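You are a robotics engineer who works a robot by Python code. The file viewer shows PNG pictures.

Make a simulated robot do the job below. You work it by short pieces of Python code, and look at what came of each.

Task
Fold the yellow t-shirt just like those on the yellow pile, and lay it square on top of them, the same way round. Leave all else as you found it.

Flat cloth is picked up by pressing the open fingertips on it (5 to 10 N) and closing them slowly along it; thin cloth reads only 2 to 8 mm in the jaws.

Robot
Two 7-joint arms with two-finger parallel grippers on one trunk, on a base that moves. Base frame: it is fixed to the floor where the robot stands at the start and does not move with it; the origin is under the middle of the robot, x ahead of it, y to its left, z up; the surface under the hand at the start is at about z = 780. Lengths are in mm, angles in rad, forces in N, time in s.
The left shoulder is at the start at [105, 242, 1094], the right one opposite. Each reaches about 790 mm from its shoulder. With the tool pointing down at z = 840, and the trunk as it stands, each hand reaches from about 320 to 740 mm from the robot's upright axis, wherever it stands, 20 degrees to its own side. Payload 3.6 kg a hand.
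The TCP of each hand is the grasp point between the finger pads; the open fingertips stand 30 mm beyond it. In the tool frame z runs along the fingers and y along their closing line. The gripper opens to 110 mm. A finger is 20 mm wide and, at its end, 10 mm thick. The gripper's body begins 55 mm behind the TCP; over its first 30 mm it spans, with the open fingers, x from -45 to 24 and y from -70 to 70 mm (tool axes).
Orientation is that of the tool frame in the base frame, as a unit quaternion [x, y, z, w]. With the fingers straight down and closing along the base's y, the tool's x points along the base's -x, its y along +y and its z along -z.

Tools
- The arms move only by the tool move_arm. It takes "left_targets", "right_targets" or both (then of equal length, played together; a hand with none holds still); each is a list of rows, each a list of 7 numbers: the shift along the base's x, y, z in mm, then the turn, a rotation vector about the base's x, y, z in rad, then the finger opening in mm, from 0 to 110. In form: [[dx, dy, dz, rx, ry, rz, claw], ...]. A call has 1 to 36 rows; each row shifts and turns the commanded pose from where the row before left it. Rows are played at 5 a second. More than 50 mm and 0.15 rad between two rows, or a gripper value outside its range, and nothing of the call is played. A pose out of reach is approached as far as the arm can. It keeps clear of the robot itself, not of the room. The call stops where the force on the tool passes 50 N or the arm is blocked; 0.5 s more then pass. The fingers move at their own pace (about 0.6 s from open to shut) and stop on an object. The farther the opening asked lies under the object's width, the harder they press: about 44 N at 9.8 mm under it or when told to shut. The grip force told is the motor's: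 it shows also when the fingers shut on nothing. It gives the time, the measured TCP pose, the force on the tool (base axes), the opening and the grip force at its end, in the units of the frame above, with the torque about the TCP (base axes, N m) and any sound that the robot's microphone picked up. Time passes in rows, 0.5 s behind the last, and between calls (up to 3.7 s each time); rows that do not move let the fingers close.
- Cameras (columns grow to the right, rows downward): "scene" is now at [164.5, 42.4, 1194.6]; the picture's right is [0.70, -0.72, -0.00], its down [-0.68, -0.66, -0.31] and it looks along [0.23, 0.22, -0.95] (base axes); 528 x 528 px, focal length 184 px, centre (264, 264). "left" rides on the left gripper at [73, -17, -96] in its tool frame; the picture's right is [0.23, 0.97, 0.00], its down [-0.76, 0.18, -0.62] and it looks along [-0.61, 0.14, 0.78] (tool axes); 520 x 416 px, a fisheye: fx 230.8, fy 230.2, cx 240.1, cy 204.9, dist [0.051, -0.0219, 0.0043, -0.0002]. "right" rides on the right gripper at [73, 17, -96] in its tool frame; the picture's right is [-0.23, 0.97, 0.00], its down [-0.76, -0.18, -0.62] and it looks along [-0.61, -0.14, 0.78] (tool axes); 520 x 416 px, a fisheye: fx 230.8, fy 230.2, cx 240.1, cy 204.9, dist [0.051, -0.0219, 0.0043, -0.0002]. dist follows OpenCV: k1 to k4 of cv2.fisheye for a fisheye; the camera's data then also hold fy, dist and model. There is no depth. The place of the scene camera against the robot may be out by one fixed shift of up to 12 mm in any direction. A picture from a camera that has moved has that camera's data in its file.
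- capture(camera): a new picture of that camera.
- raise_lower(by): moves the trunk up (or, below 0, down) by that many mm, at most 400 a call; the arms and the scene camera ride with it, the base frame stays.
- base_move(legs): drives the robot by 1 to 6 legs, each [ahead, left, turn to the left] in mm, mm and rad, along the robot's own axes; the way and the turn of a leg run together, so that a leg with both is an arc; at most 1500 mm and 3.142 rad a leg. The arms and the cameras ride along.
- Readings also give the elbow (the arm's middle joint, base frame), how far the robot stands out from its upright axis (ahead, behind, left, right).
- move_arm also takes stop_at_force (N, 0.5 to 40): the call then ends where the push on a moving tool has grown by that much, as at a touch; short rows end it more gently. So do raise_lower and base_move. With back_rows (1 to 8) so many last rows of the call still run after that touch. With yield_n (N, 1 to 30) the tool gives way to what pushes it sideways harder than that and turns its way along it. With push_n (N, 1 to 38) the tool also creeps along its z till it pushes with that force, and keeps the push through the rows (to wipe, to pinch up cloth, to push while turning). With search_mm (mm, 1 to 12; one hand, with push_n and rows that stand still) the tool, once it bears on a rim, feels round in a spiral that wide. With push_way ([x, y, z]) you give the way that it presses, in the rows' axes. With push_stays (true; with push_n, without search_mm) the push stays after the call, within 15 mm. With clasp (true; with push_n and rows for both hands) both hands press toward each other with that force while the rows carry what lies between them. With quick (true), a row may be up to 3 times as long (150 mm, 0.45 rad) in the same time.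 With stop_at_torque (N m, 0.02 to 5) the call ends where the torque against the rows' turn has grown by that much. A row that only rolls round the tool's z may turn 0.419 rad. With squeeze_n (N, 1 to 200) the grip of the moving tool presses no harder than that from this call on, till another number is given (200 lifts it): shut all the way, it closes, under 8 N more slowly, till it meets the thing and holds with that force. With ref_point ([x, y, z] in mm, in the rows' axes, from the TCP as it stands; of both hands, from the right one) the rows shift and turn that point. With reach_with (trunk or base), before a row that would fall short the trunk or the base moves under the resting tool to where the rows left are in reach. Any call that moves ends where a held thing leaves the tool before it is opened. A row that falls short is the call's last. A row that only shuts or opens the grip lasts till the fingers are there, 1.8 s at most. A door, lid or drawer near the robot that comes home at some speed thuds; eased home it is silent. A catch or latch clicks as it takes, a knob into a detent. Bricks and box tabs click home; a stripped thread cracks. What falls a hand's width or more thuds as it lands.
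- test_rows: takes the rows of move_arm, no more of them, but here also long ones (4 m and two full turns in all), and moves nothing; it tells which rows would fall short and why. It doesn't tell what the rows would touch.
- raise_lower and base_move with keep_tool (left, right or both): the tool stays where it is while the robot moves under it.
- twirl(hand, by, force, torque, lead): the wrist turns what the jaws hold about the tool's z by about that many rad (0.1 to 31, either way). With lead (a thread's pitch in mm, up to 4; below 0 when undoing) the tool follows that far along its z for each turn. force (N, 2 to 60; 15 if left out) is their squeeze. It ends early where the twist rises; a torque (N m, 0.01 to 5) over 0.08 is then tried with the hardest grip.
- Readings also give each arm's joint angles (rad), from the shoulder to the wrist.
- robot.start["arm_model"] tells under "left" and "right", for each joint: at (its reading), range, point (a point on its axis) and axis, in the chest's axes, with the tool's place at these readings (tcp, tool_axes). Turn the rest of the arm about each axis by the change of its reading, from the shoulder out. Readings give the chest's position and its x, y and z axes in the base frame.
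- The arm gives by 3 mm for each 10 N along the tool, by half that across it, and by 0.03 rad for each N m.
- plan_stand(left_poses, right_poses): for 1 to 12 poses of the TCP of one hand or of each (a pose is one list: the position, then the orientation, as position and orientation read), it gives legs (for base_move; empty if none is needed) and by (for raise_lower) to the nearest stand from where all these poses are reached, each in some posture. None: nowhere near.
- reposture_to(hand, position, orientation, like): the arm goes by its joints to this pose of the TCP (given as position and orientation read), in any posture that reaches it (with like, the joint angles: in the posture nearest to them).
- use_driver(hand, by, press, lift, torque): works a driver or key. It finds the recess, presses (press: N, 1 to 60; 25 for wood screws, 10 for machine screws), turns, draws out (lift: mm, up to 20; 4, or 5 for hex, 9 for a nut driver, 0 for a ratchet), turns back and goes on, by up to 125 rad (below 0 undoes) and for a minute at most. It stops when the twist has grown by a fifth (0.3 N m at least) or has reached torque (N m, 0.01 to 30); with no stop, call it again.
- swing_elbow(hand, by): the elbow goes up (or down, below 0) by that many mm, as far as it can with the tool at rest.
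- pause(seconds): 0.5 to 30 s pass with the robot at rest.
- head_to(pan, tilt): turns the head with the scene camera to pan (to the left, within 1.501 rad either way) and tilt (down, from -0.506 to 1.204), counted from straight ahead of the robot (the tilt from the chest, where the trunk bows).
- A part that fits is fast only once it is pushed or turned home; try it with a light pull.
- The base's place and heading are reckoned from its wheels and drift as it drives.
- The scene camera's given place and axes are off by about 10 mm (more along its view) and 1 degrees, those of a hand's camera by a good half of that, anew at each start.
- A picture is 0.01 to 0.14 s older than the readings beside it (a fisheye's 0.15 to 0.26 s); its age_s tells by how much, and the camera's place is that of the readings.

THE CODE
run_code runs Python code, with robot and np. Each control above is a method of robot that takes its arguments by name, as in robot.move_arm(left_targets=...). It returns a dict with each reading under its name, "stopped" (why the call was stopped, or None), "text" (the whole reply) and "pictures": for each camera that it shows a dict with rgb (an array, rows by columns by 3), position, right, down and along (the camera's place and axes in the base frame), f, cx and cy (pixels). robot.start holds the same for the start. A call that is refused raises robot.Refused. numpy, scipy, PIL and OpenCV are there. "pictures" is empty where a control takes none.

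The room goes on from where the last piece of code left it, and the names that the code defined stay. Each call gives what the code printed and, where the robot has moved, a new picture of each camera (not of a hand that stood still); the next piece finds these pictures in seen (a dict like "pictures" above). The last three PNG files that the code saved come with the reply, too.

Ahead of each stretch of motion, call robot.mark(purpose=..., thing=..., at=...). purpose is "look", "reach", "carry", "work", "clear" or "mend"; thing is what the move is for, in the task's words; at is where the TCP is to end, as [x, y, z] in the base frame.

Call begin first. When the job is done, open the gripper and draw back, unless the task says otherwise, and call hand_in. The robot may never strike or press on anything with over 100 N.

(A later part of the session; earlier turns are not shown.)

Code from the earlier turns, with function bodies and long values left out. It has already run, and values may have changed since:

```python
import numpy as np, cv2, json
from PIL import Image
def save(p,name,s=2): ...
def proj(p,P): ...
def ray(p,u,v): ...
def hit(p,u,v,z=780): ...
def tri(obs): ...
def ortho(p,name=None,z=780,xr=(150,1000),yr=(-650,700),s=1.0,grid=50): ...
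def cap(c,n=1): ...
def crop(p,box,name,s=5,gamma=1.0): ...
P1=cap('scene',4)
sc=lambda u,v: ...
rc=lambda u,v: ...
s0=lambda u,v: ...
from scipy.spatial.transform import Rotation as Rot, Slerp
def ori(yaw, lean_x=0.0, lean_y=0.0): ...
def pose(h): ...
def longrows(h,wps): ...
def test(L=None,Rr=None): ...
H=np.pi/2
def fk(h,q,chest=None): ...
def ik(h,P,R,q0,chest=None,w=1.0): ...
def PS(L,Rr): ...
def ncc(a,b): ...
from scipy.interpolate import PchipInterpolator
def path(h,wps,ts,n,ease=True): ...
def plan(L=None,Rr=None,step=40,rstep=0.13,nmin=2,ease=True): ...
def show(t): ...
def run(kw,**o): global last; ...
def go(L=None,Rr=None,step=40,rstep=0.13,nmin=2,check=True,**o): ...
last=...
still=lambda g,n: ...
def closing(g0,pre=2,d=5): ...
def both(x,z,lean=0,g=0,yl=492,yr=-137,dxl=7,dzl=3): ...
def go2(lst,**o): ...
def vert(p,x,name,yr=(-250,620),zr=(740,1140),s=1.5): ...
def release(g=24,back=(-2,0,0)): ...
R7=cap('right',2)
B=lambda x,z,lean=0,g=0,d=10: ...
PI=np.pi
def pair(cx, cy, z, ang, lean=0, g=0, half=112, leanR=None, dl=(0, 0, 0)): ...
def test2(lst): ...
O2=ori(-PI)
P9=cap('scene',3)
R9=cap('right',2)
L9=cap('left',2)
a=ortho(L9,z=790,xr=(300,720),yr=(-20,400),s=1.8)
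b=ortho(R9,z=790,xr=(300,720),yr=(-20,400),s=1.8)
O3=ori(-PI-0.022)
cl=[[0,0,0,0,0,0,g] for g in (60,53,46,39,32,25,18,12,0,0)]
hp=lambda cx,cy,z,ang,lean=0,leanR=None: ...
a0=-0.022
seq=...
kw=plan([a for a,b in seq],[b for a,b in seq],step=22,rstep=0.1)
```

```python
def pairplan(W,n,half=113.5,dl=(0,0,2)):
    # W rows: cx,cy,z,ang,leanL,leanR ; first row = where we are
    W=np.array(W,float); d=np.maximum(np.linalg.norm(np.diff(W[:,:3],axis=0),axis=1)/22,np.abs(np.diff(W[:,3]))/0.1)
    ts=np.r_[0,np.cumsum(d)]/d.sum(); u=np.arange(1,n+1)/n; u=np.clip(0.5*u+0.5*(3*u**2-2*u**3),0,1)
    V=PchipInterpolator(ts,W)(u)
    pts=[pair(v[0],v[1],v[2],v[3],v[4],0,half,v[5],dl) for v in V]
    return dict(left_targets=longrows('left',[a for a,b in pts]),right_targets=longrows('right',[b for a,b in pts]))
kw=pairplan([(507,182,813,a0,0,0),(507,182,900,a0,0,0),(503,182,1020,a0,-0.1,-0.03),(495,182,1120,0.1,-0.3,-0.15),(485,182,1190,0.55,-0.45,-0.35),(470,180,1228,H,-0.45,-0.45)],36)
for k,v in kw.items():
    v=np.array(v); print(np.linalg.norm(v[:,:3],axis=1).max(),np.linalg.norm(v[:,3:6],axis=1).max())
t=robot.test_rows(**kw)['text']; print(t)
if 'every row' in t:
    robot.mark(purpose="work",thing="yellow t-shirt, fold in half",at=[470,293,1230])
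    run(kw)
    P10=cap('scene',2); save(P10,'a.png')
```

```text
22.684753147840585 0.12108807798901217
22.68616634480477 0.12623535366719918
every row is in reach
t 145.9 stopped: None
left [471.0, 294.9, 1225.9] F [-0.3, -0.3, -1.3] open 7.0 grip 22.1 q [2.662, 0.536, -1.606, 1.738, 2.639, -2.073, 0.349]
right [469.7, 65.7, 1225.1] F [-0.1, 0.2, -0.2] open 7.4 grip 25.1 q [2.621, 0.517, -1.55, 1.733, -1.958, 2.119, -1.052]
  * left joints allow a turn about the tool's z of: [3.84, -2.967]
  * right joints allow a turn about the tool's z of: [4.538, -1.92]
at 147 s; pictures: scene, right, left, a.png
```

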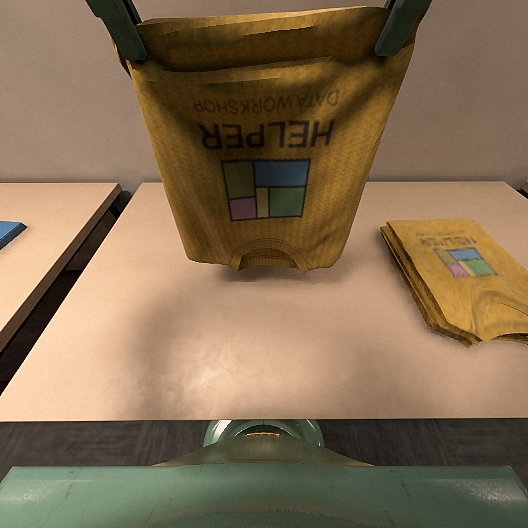

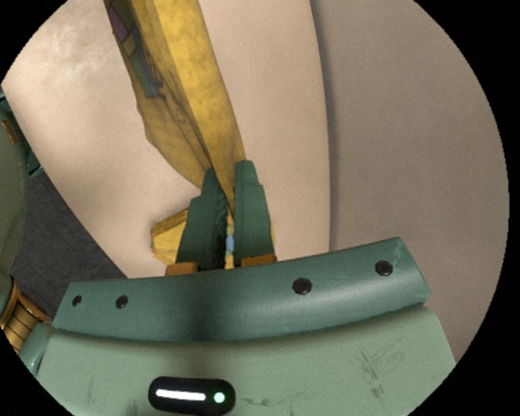

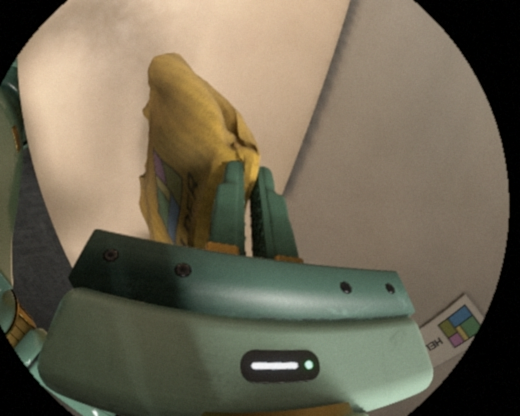

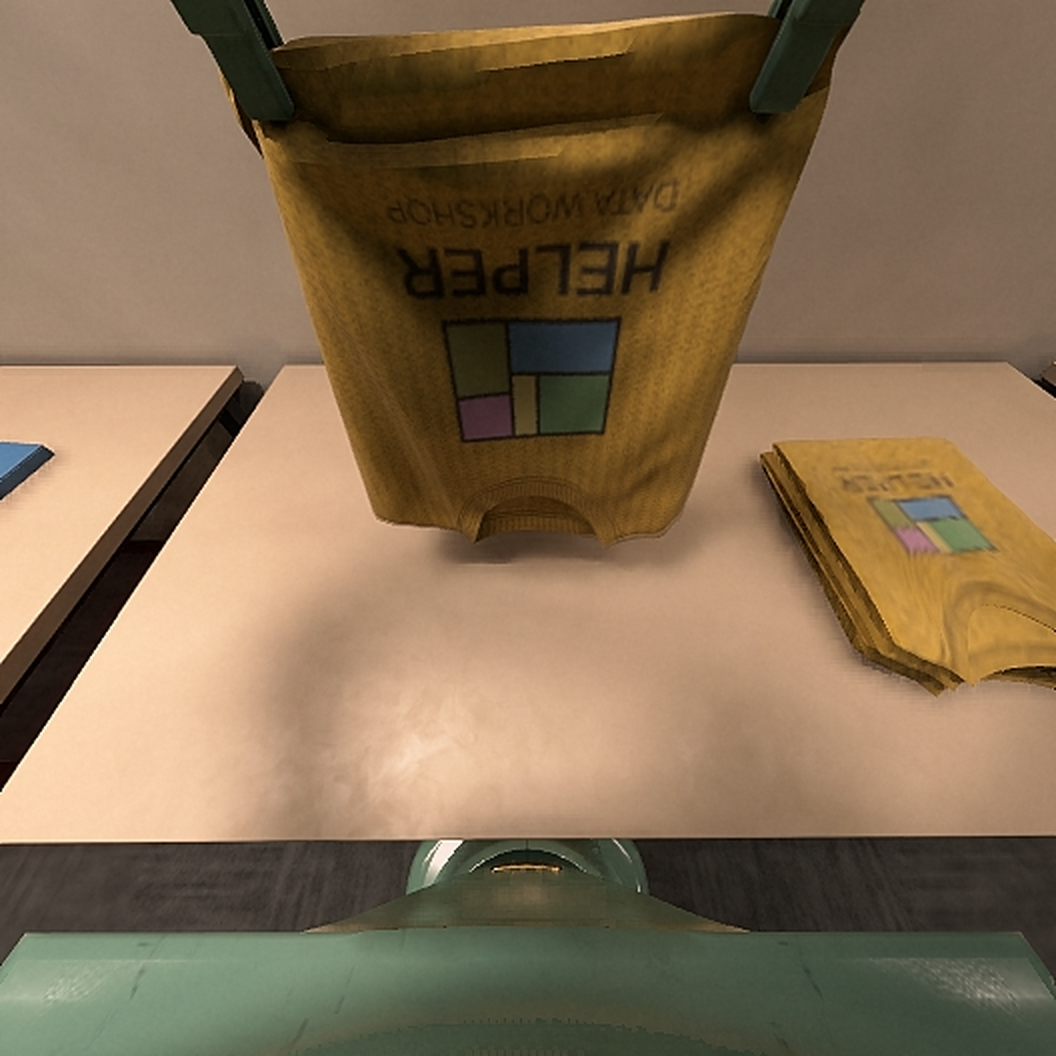

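```python
L10=cap('left',3); R10=cap('right',3); P10=cap('scene',3)
crop(L10,(110,35,330,265),'a.png',4.5,0.7); crop(R10,(80,0,300,280),'b.png',4,0.7)
vert(P10,485,'c.png',yr=(-20,380),zr=(800,1280),s=2.2)
print(P10['position'])
```

```text
[ 210.3  177.1 1216.6]
at 147 s; pictures: a.png, b.png, c.png
```

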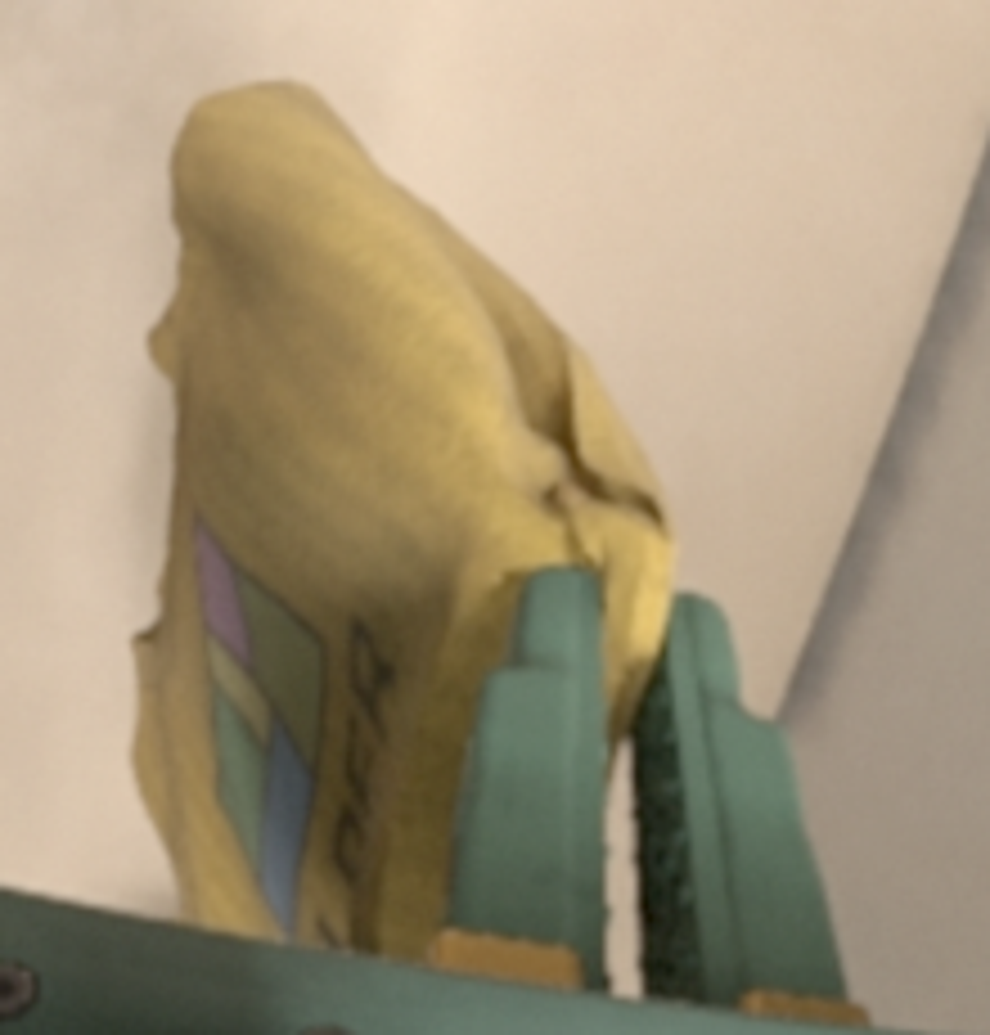

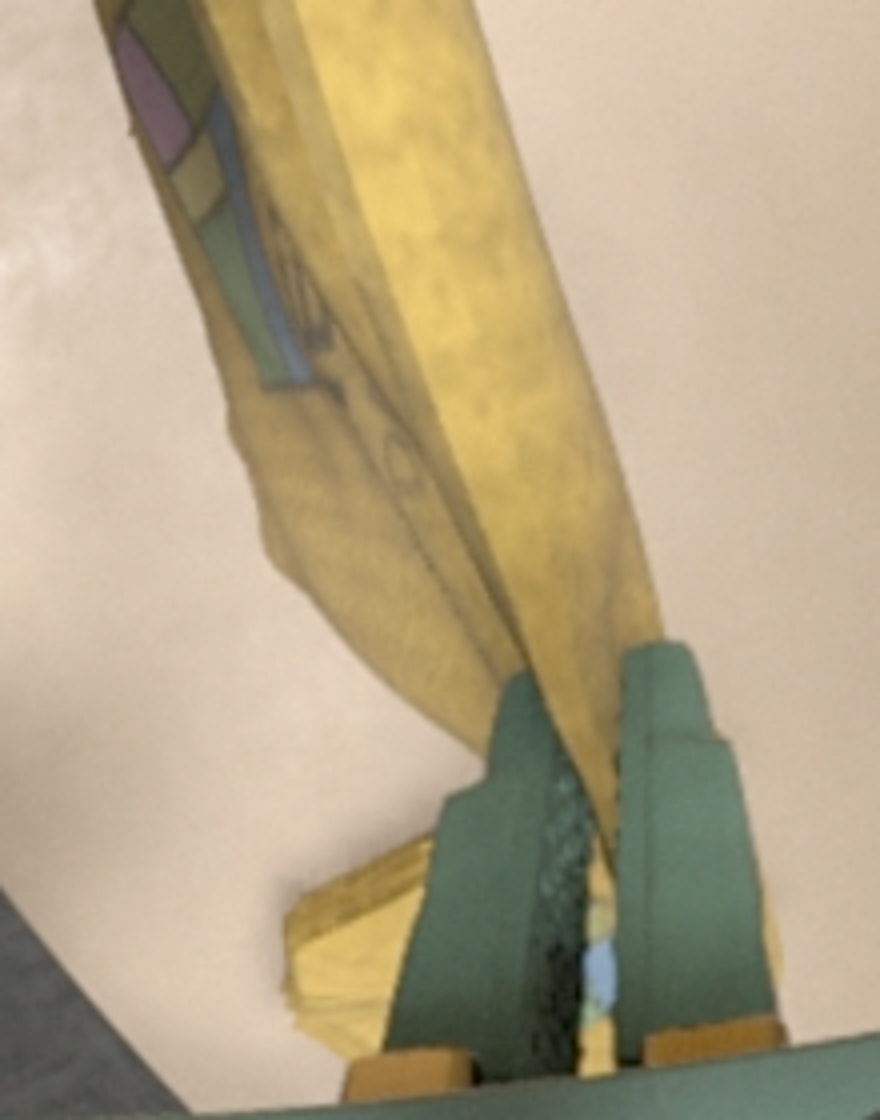

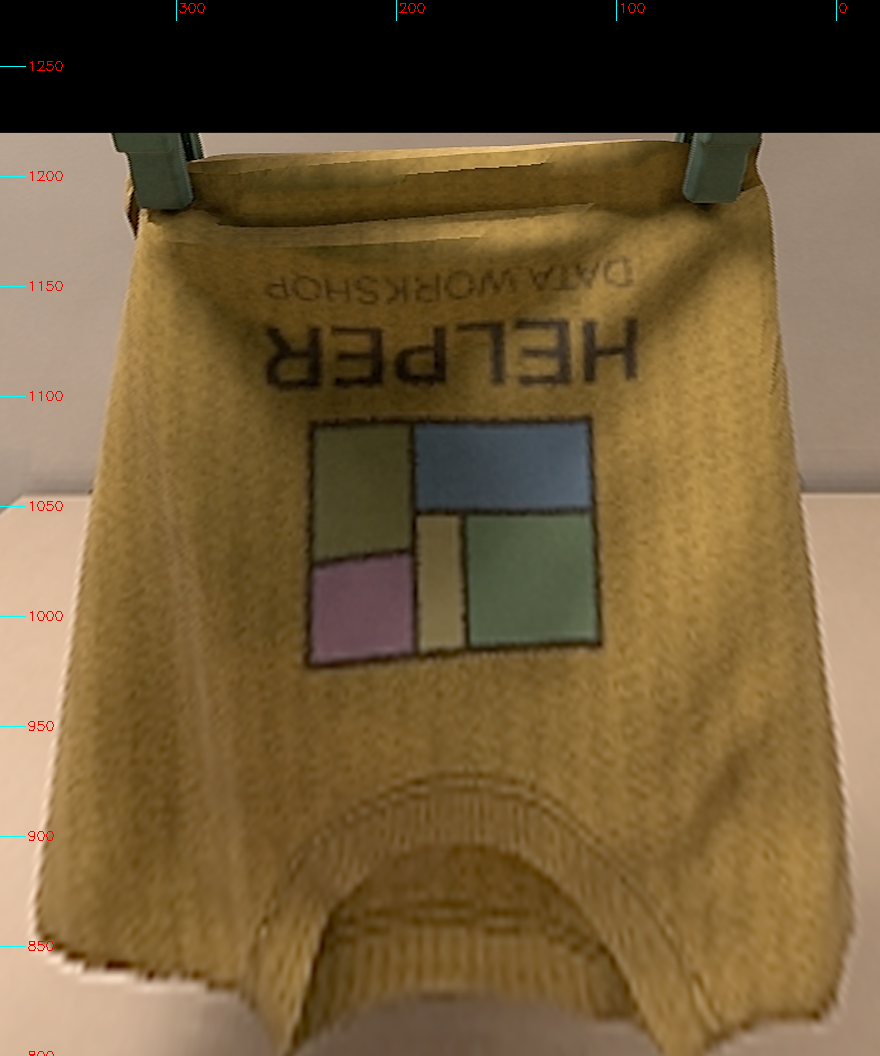

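```python
lc=lambda u,v:(L10,110+u/4.5-.5,35+v/4.5-.5); s2=lambda u,v:(P10,u/2-.5,v/2-.5)
print('collar L',tri([lc(150,345),s2(477,543)]))
print('collar R',tri([lc(135,638),s2(608,547)]))
print('shoulder L',tri([lc(215,95),s2(383,520)]))
print('logo pink',tri([lc(196,515),s2(462,440)]))
print('logo olive',tri([lc(325,640),s2(444,321)]))
for x in (430,445,460):
    o=np.array(P10['position']); f=lambda u,v:(lambda d:(o+d*(x-o[0])/d[0]).round(0))(ray(*s2(u,v)))
    print(x,f(477,543),f(608,547),f(374,515),f(688,512))
# pile's top shirt, from the earlier views
a=ortho(P1,z=828,xr=(260,700),yr=(-540,-160),s=2,grid=20); b=ortho(R7,z=828,xr=(260,700),yr=(-540,-160),s=2,grid=20)
Image.fromarray(np.hstack([a,b])).save('a.png')
```

```text
collar L (array([451.31848045, 230.92956099, 861.49150771]), [8.903669620611925, 8.903482675214065])
collar R (array([448.09323573,  78.89581082, 856.15604447]), [7.550757367484201, 7.550711078366645])
shoulder L (array([466.67438885, 337.46393423, 883.19485028]), [7.276569063888079, 7.27631574736386])
logo pink (array([ 453.09940227,  226.64605114, 1014.0991189 ]), [8.452174496269626, 8.451959837140448])
logo olive (array([ 475.27873028,  231.41981742, 1097.25170654]), [5.4911296617604055, 5.4909731915527304])
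430 [430. 233. 883.] [430.  90. 875.] [430. 328. 932.] [430.  24. 937.]
445 [445. 237. 860.] [445.  84. 851.] [445. 338. 913.] [445.  13. 918.]
460 [460. 241. 837.] [460.  78. 828.] [460. 349. 894.] [460.   3. 899.]
at 147 s; pictures: a.png
```

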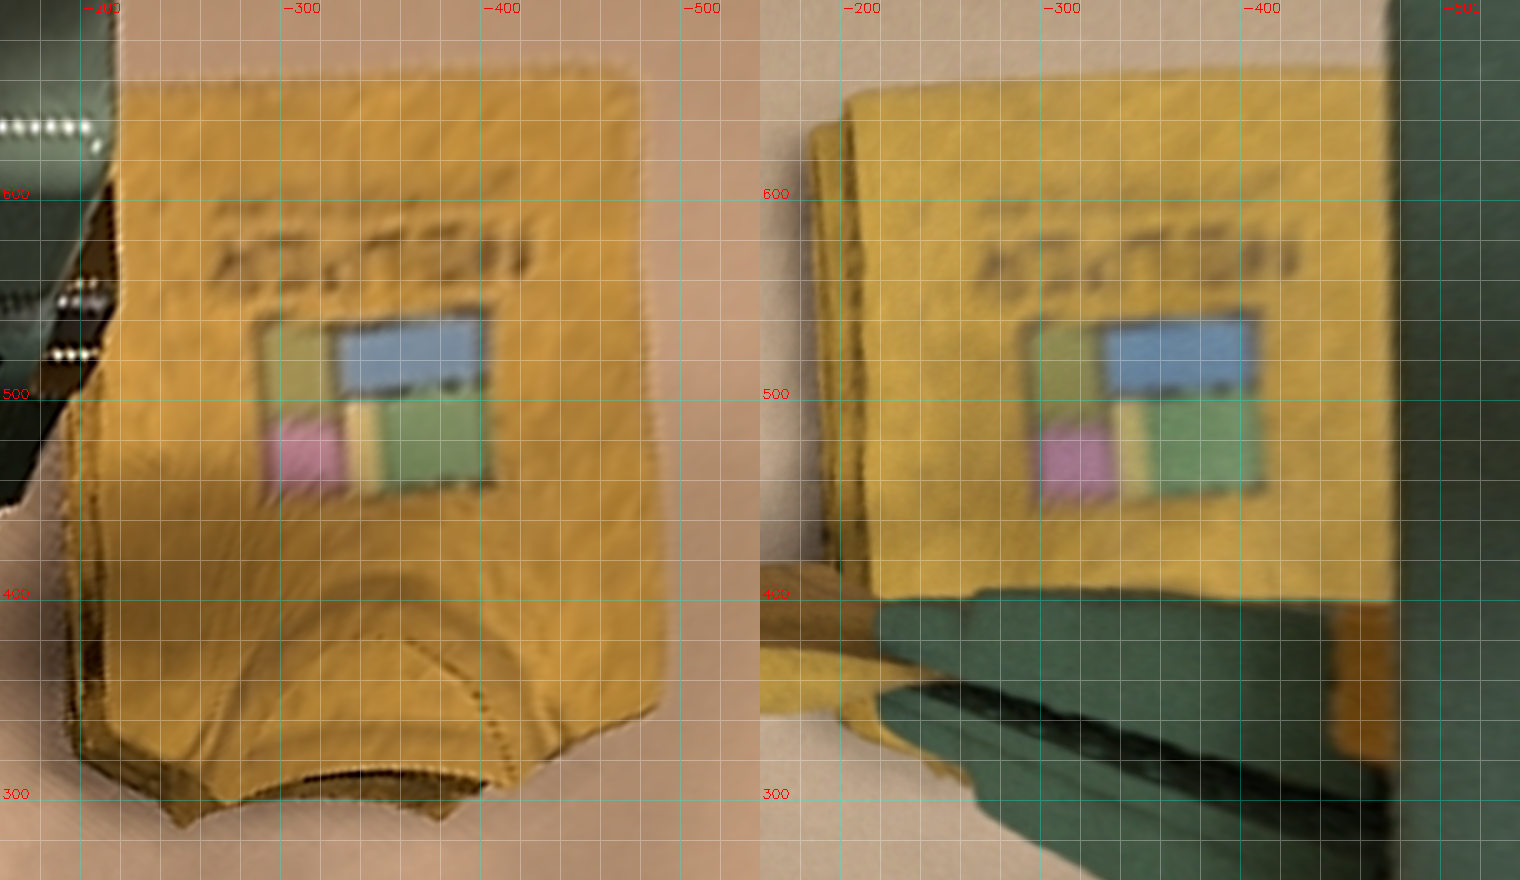

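```python
def roll_about_pinch(h,ang,n):
    p,R=pose(h); c=p+R.apply([0,0,17]); out=[]
    for i in range(1,n+1):
        Q=Rot.from_rotvec([ang*i/n,0,0])*R; out.append((c-Q.apply([0,0,17]),Q,0))
    return longrows(h,out)
kw=dict(left_targets=roll_about_pinch('left',-0.4,7),right_targets=roll_about_pinch('right',0.4,7))
t=robot.test_rows(**kw)['text']; print(t)
def hangview(name):
    p=cap('scene',2); vert(p,445,name,yr=(-20,380),zr=(800,1280),s=2.0); return p
vert(P10,445,'b.png',yr=(-20,380),zr=(800,1280),s=2.0)
if 'every row' in t:
    robot.mark(purpose="work",thing="yellow t-shirt, keep side flaps in",at=[471,301,1225])
    run(kw); P11=hangview('a.png')
```

```text
every row is in reach
t 149.0 stopped: None
left [471.3, 300.7, 1224.8] F [-0.8, -0.2, -0.9] open 7.0 grip 21.3 q [2.505, 0.745, -1.433, 1.852, 2.498, -1.775, 0.312]
right [469.8, 60.2, 1224.5] F [0.3, 0.1, -0.3] open 7.4 grip 25.4 q [2.402, 0.71, -1.299, 1.852, -1.855, 1.873, -0.787]
  * left joints allow a turn about the tool's z of: [4.014, -2.967]
  * right joints allow a turn about the tool's z of: [4.363, -2.094]
at 150 s; pictures: scene, right, left, b.png, a.png
```

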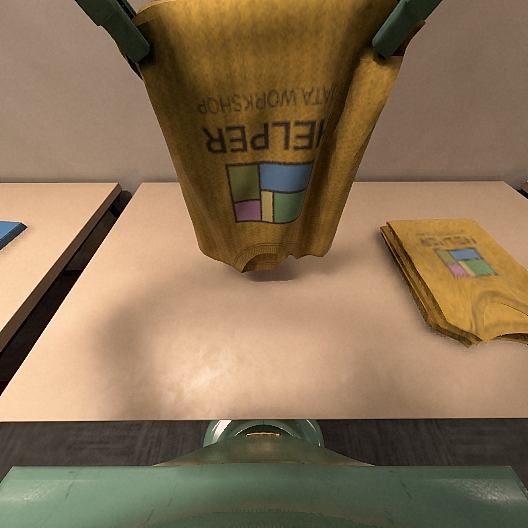

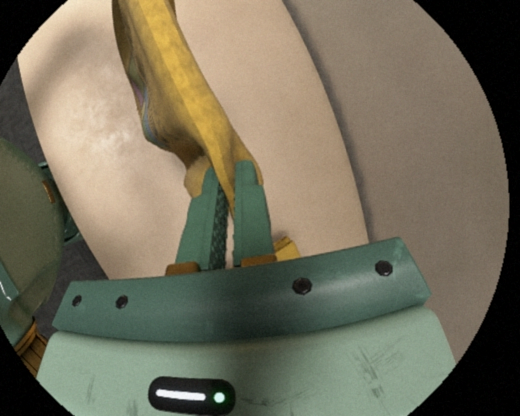

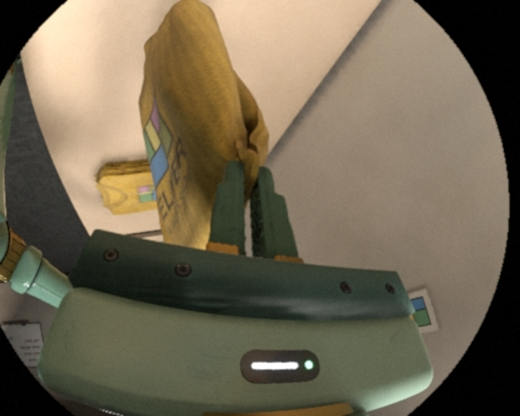

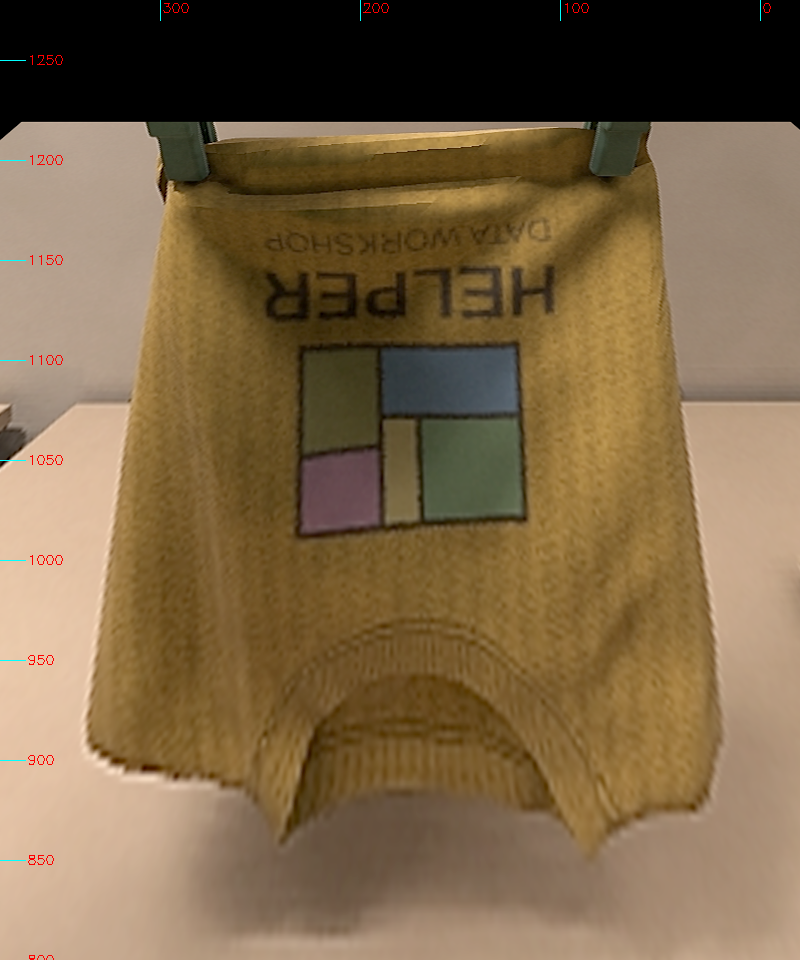

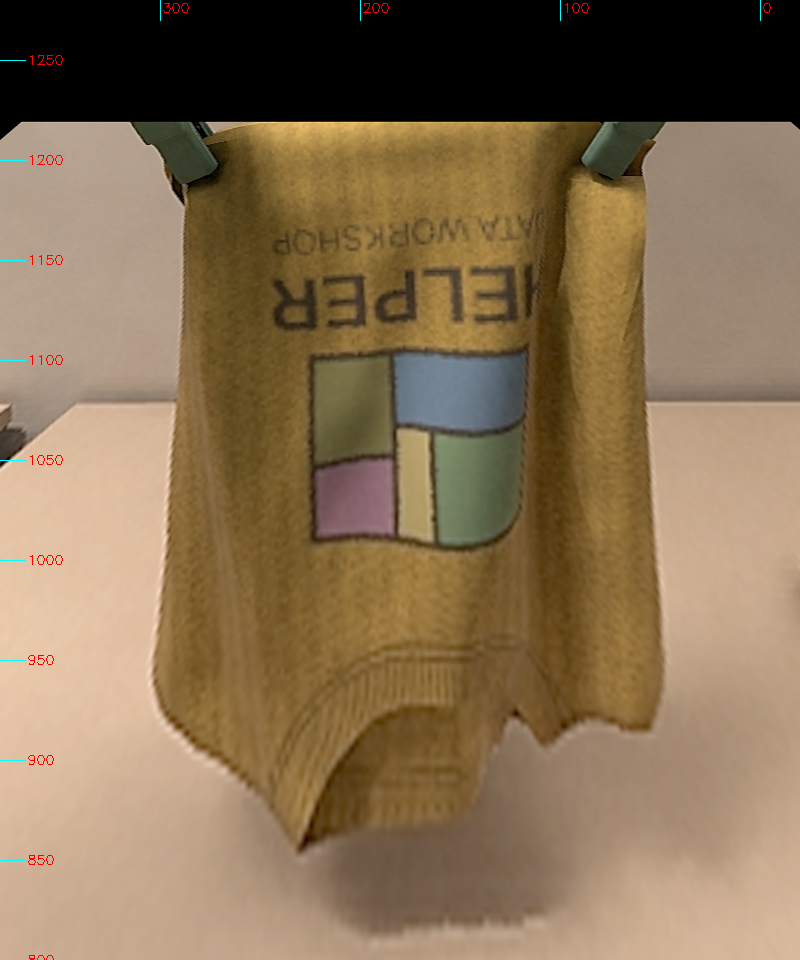

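```python
kw=dict(left_targets=roll_about_pinch('left',0.2,6),right_targets=roll_about_pinch('right',-0.32,6))
robot.mark(purpose="work",thing="yellow t-shirt, keep side flaps in",at=[471,298,1225])
run(kw); P12=hangview('a.png')
L12=cap('left',2); R12=cap('right',2); crop(L12,(110,0,330,265),'b.png',4,0.7); crop(R12,(80,0,300,280),'c.png',4,0.7)
```

```text
t 152.0 stopped: None
left [470.6, 297.9, 1226.1] F [-0.2, 0.1, -1.2] open 7.0 grip 21.3 q [2.585, 0.644, -1.511, 1.792, 2.569, -1.934, 0.333]
right [470.0, 64.8, 1225.3] F [0.0, 0.2, -0.3] open 7.4 grip 25.4 q [2.581, 0.557, -1.501, 1.752, -1.939, 2.077, -1.005]
  * left joints allow a turn about the tool's z of: [4.014, -2.967]
  * right joints allow a turn about the tool's z of: [4.363, -1.92]
at 153 s; pictures: scene, right, left, a.png, b.png, c.png
```

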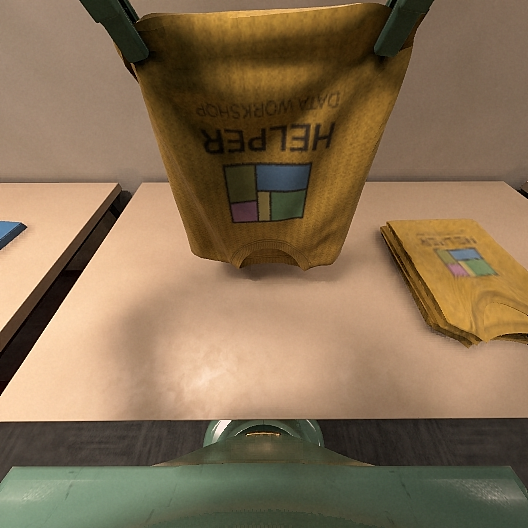

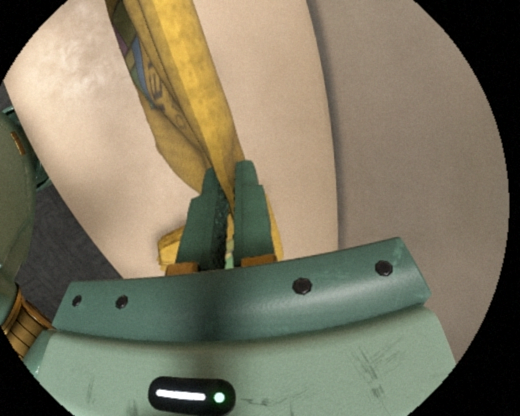

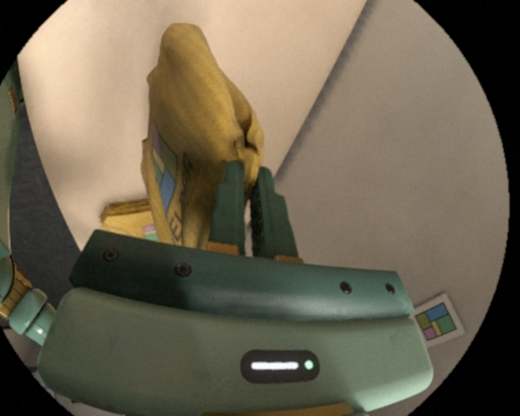

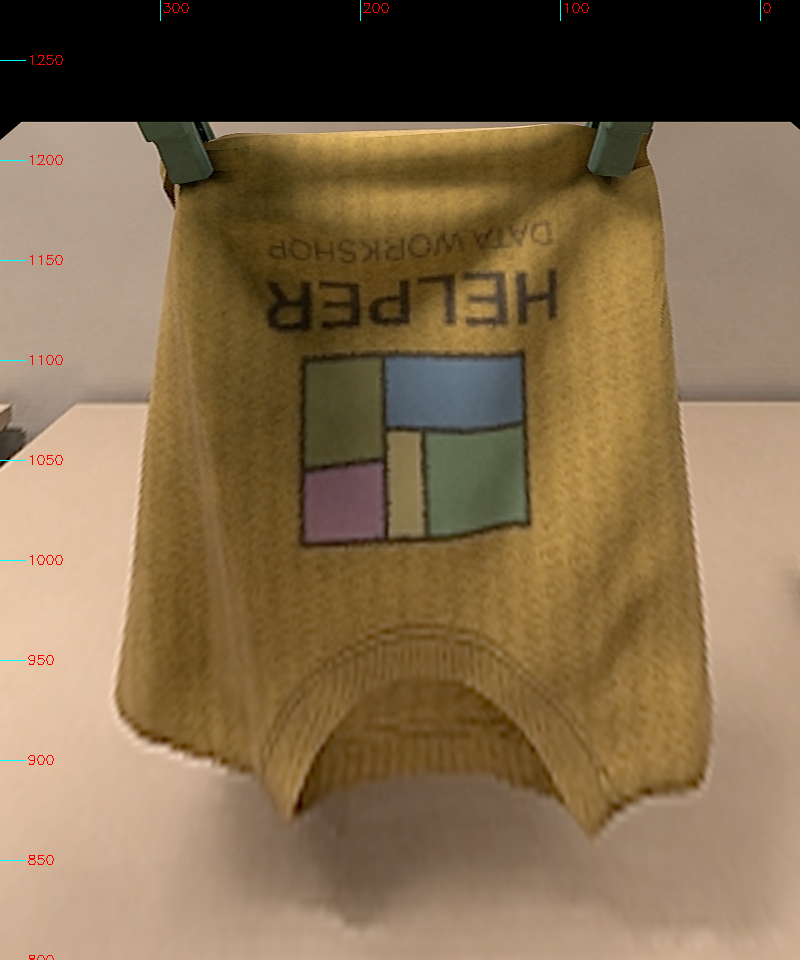

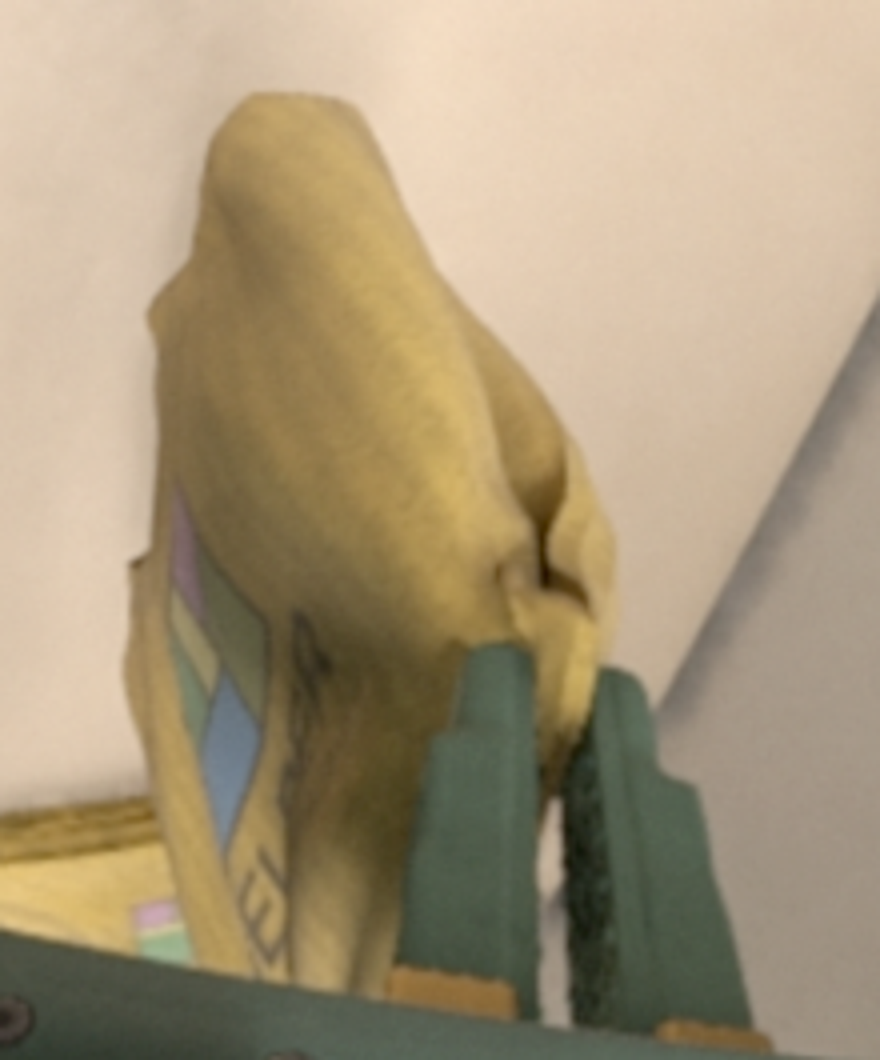

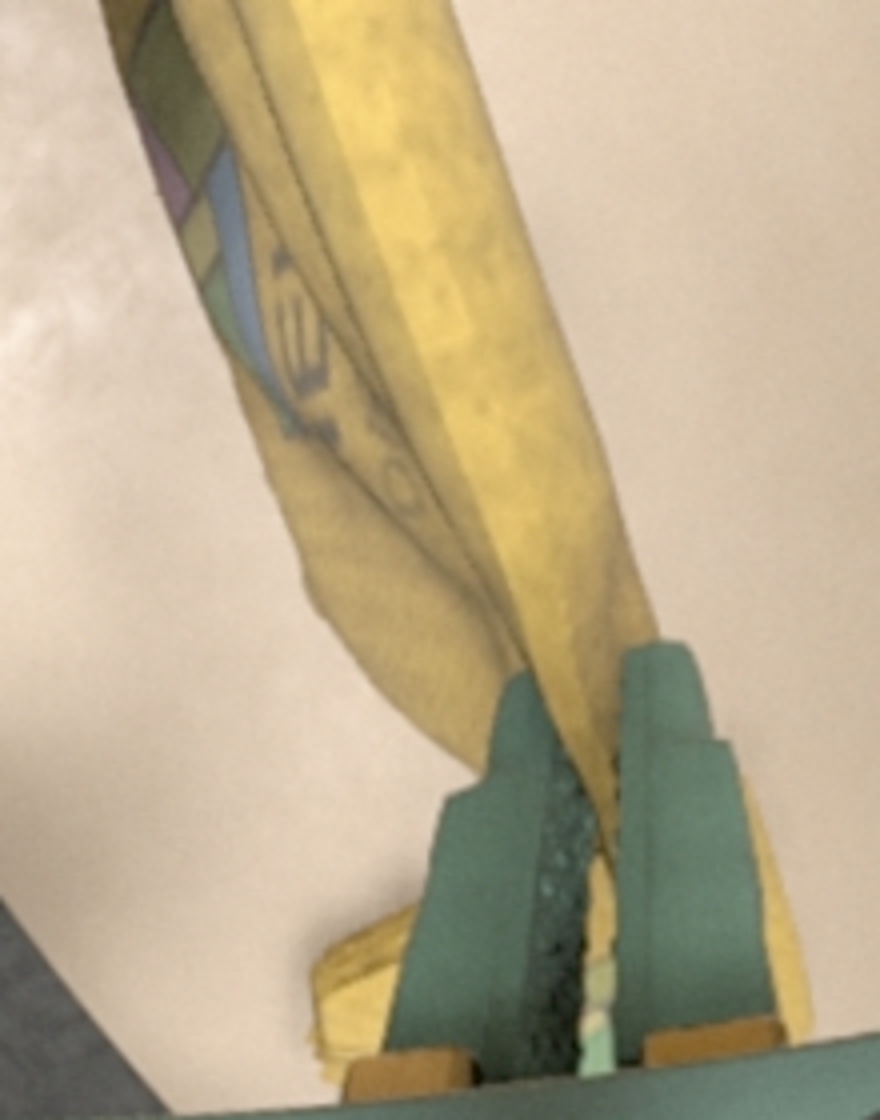

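```python
print(L12['position'],R12['position'])
a=ortho(L12,z=890,xr=(380,640),yr=(-20,400),s=2.5); b=ortho(R12,z=890,xr=(380,640),yr=(-100,320),s=2.5)
Image.fromarray(np.vstack([a,b])).save('a.png')
a=ortho(L10,z=890,xr=(380,640),yr=(-20,400),s=2.5); b=ortho(R10,z=890,xr=(380,640),yr=(-100,320),s=2.5)
Image.fromarray(np.vstack([a,b])).save('b.png')
```

```text
[ 414.2  385.1 1288.7] [ 443.3  129.6 1323.9]
at 153 s; pictures: a.png, b.png
```

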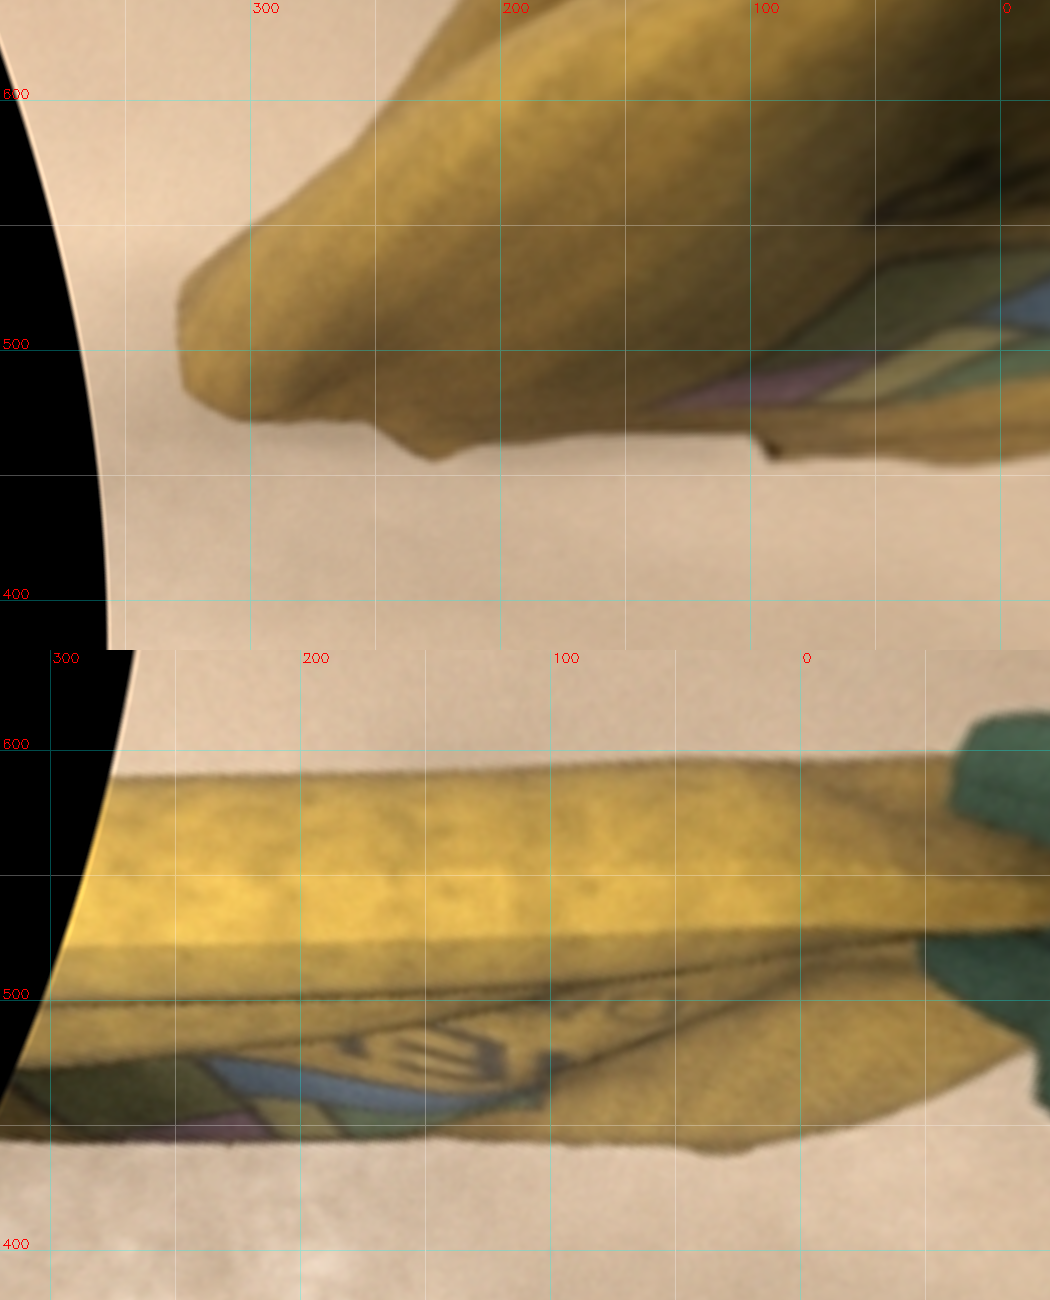

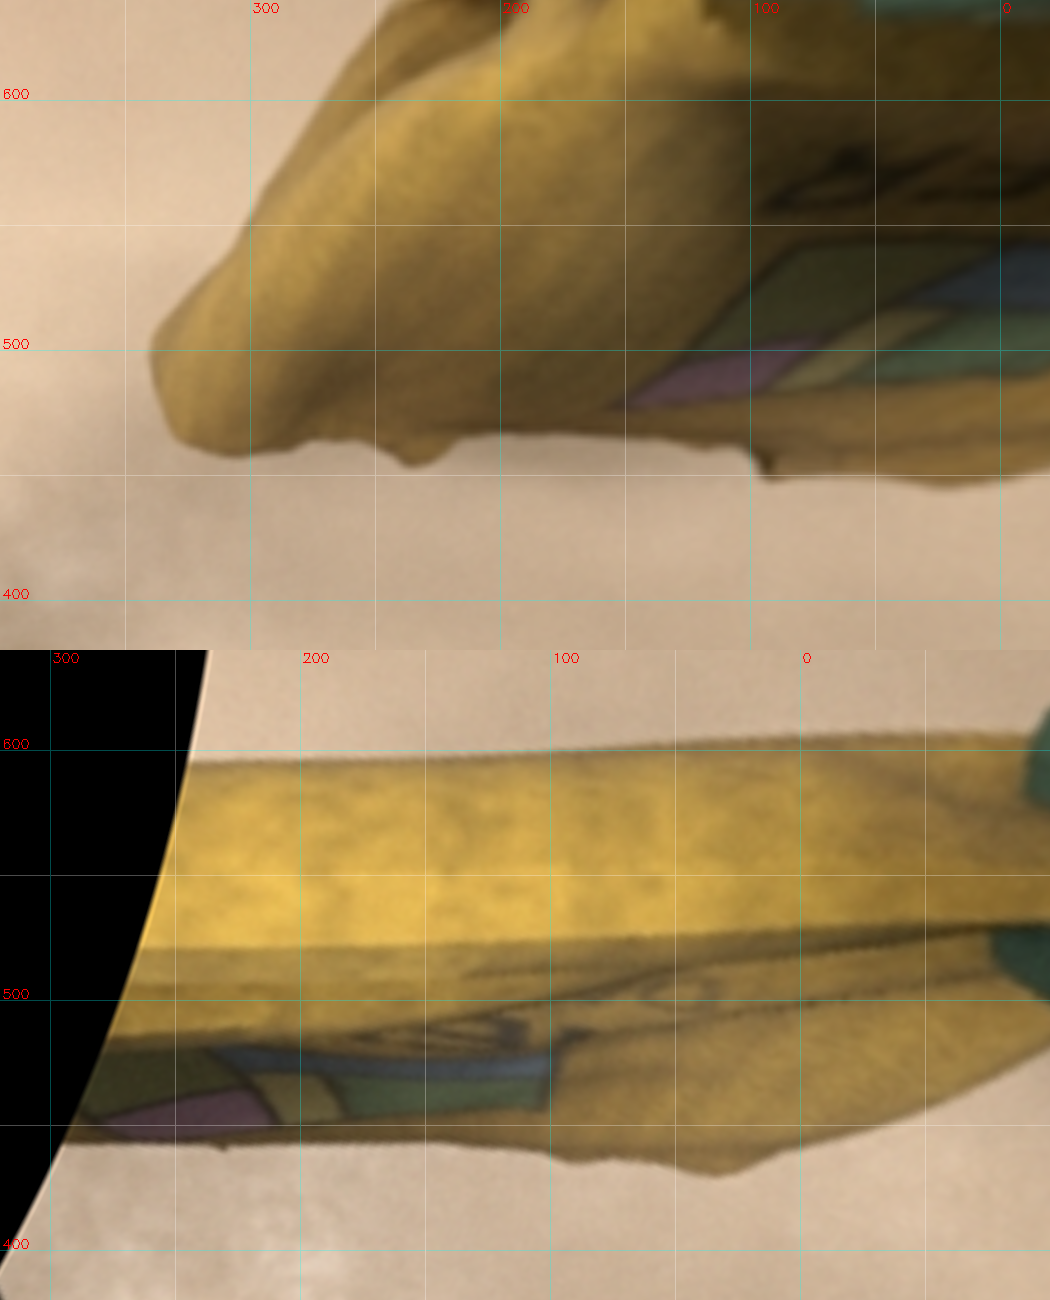

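```python
def pair2(cx,cy,z,lean,rl,rr,g=0,half=114,ang=0):
    out=[]; Rz=Rot.from_rotvec([0,0,ang])
    for s,ro in ((1,rl),(-1,rr)):
        R0=ori(-H,lean); c=Rz.apply(np.array([0,s*half,0])+R0.apply([0,0,17]))+np.array([cx,cy,z+(1 if s>0 else 0)],float)
        Q=Rz*Rot.from_rotvec([-s*ro,0,0])*R0
        out.append((c-Q.apply([0,0,17]),Q,g))
    return out
def plan2(W,n,half=114):
    W=np.array(W,float); d=np.maximum(np.linalg.norm(np.diff(W[:,:3],axis=0),axis=1)/22,np.abs(np.diff(W[:,3]))/0.1)
    ts=np.r_[0,np.cumsum(d)]/d.sum(); u=np.arange(1,n+1)/n; u=np.clip(0.5*u+0.5*(3*u**2-2*u**3),0,1)
    V=PchipInterpolator(ts,W)(u)
    pts=[pair2(*v[:6],0,half,v[6] if len(v)>6 else 0) for v in V]
    return dict(left_targets=longrows('left',[a for a,b in pts]),right_targets=longrows('right',[b for a,b in pts]))
print(pair2(470,180.5,1225,-0.45,0.2,0.08)[0][0],pair2(470,180.5,1225,-0.45,0.2,0.08)[1][0])
W=[(470,180.5,1225,-0.45,0.2,0.08),(400,180.5,1195,-0.4,0.2,0.08),(365,180.5,1160,-0.35,0.2,0.08),(368,180.5,1125,-0.35,0.15,0.06),(420,180.5,1103,-0.35,0.1,0.04),(560,180.5,975,-0.35,0,0),(680,180.5,865,-0.4,0,0),(722,180.5,838,-0.4,0,0)]
kw=plan2(W,36)
for k,v in kw.items():
    v=np.array(v); print(np.linalg.norm(v[:,:3],axis=1).max(),np.linalg.norm(v[:,3:6],axis=1).max())
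print(robot.test_rows(**kw)['text'])
```

```text
[ 470.          297.5411508  1225.69486713] [ 470.           65.27669777 1224.9510418 ]
24.226474798541442 0.030761130335908514
24.232612824846395 0.022226658868028274
every row is in reach
at 153 s; pictures: scene
```

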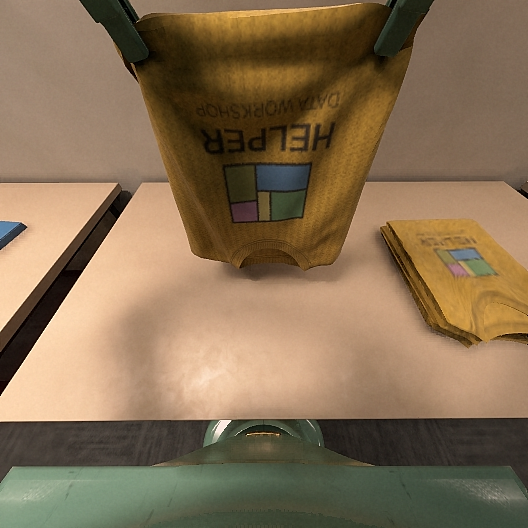

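```python
W=[(470,180.5,1225,-0.45,0.2,0.08),(395,180.5,1198,-0.4,0.2,0.08),(358,180.5,1162,-0.35,0.2,0.08),(374,180.5,1128,-0.35,0.15,0.06),(422,180.5,1102,-0.35,0.1,0.04),(560,180.5,975,-0.35,0,0),(680,180.5,865,-0.4,0,0),(722,180.5,840,-0.4,0,0)]
kw=plan2(W,36); t=robot.test_rows(**kw)['text']; print(t)
if 'every row' in t:
    robot.mark(purpose="mend",thing="yellow t-shirt, lay the half fold down to regrip at the shoulders",at=[722,294,841])
    run(kw)
    P13=cap('scene',3); ortho(P13,'a.png',z=795,xr=(300,800),yr=(-70,430),s=2,grid=20)
```

```text
every row is in reach
t 161.3 stopped: None
left [722.5, 294.7, 840.5] F [-0.6, -0.4, -0.4] open 7.0 grip 21.5 q [1.691, 0.234, -1.618, 0.949, 1.611, -1.356, -0.382]
right [722.2, 66.8, 839.8] F [-0.6, 0.0, 0.3] open 7.4 grip 25.0 q [1.733, 0.202, -1.716, 0.929, -2.196, 1.304, -1.11]
  * left joints allow a turn about the tool's z of: [2.618, -3.316]
  * right joints allow a turn about the tool's z of: [4.363, -1.92]
at 161 s; pictures: scene, right, left, a.png
```

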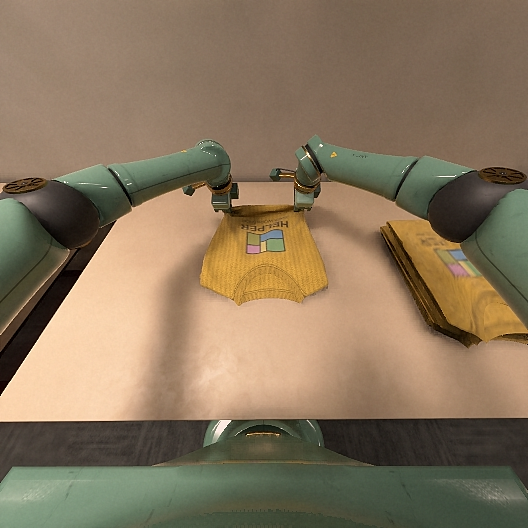

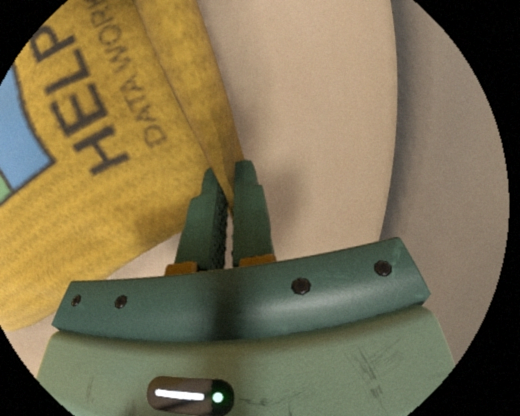

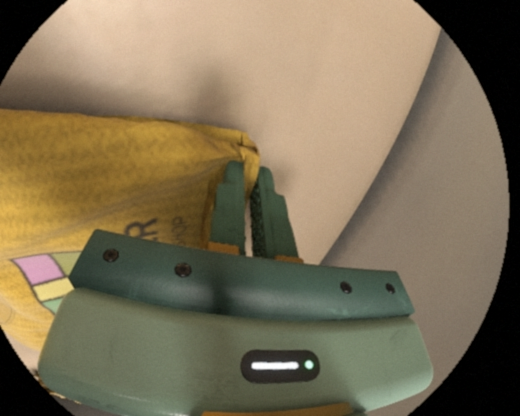

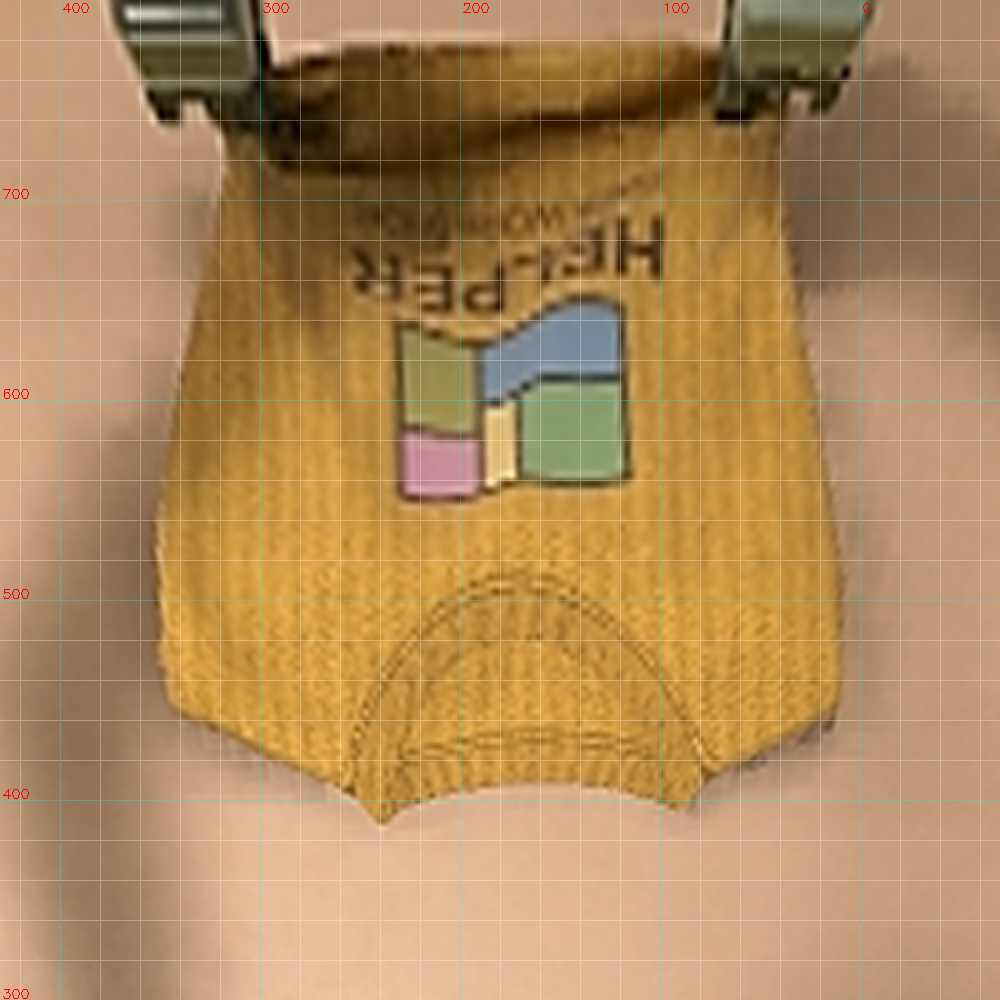

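```python
L13=cap('left',3); R13=cap('right',3)
crop(L13,(0,90,290,400),'a.png',3.5,0.75); crop(R13,(0,0,290,345),'b.png',3,0.75); crop(P13,(185,185,345,320),'c.png',7,0.8)
```

```text
at 161 s; pictures: a.png, b.png, c.png
```

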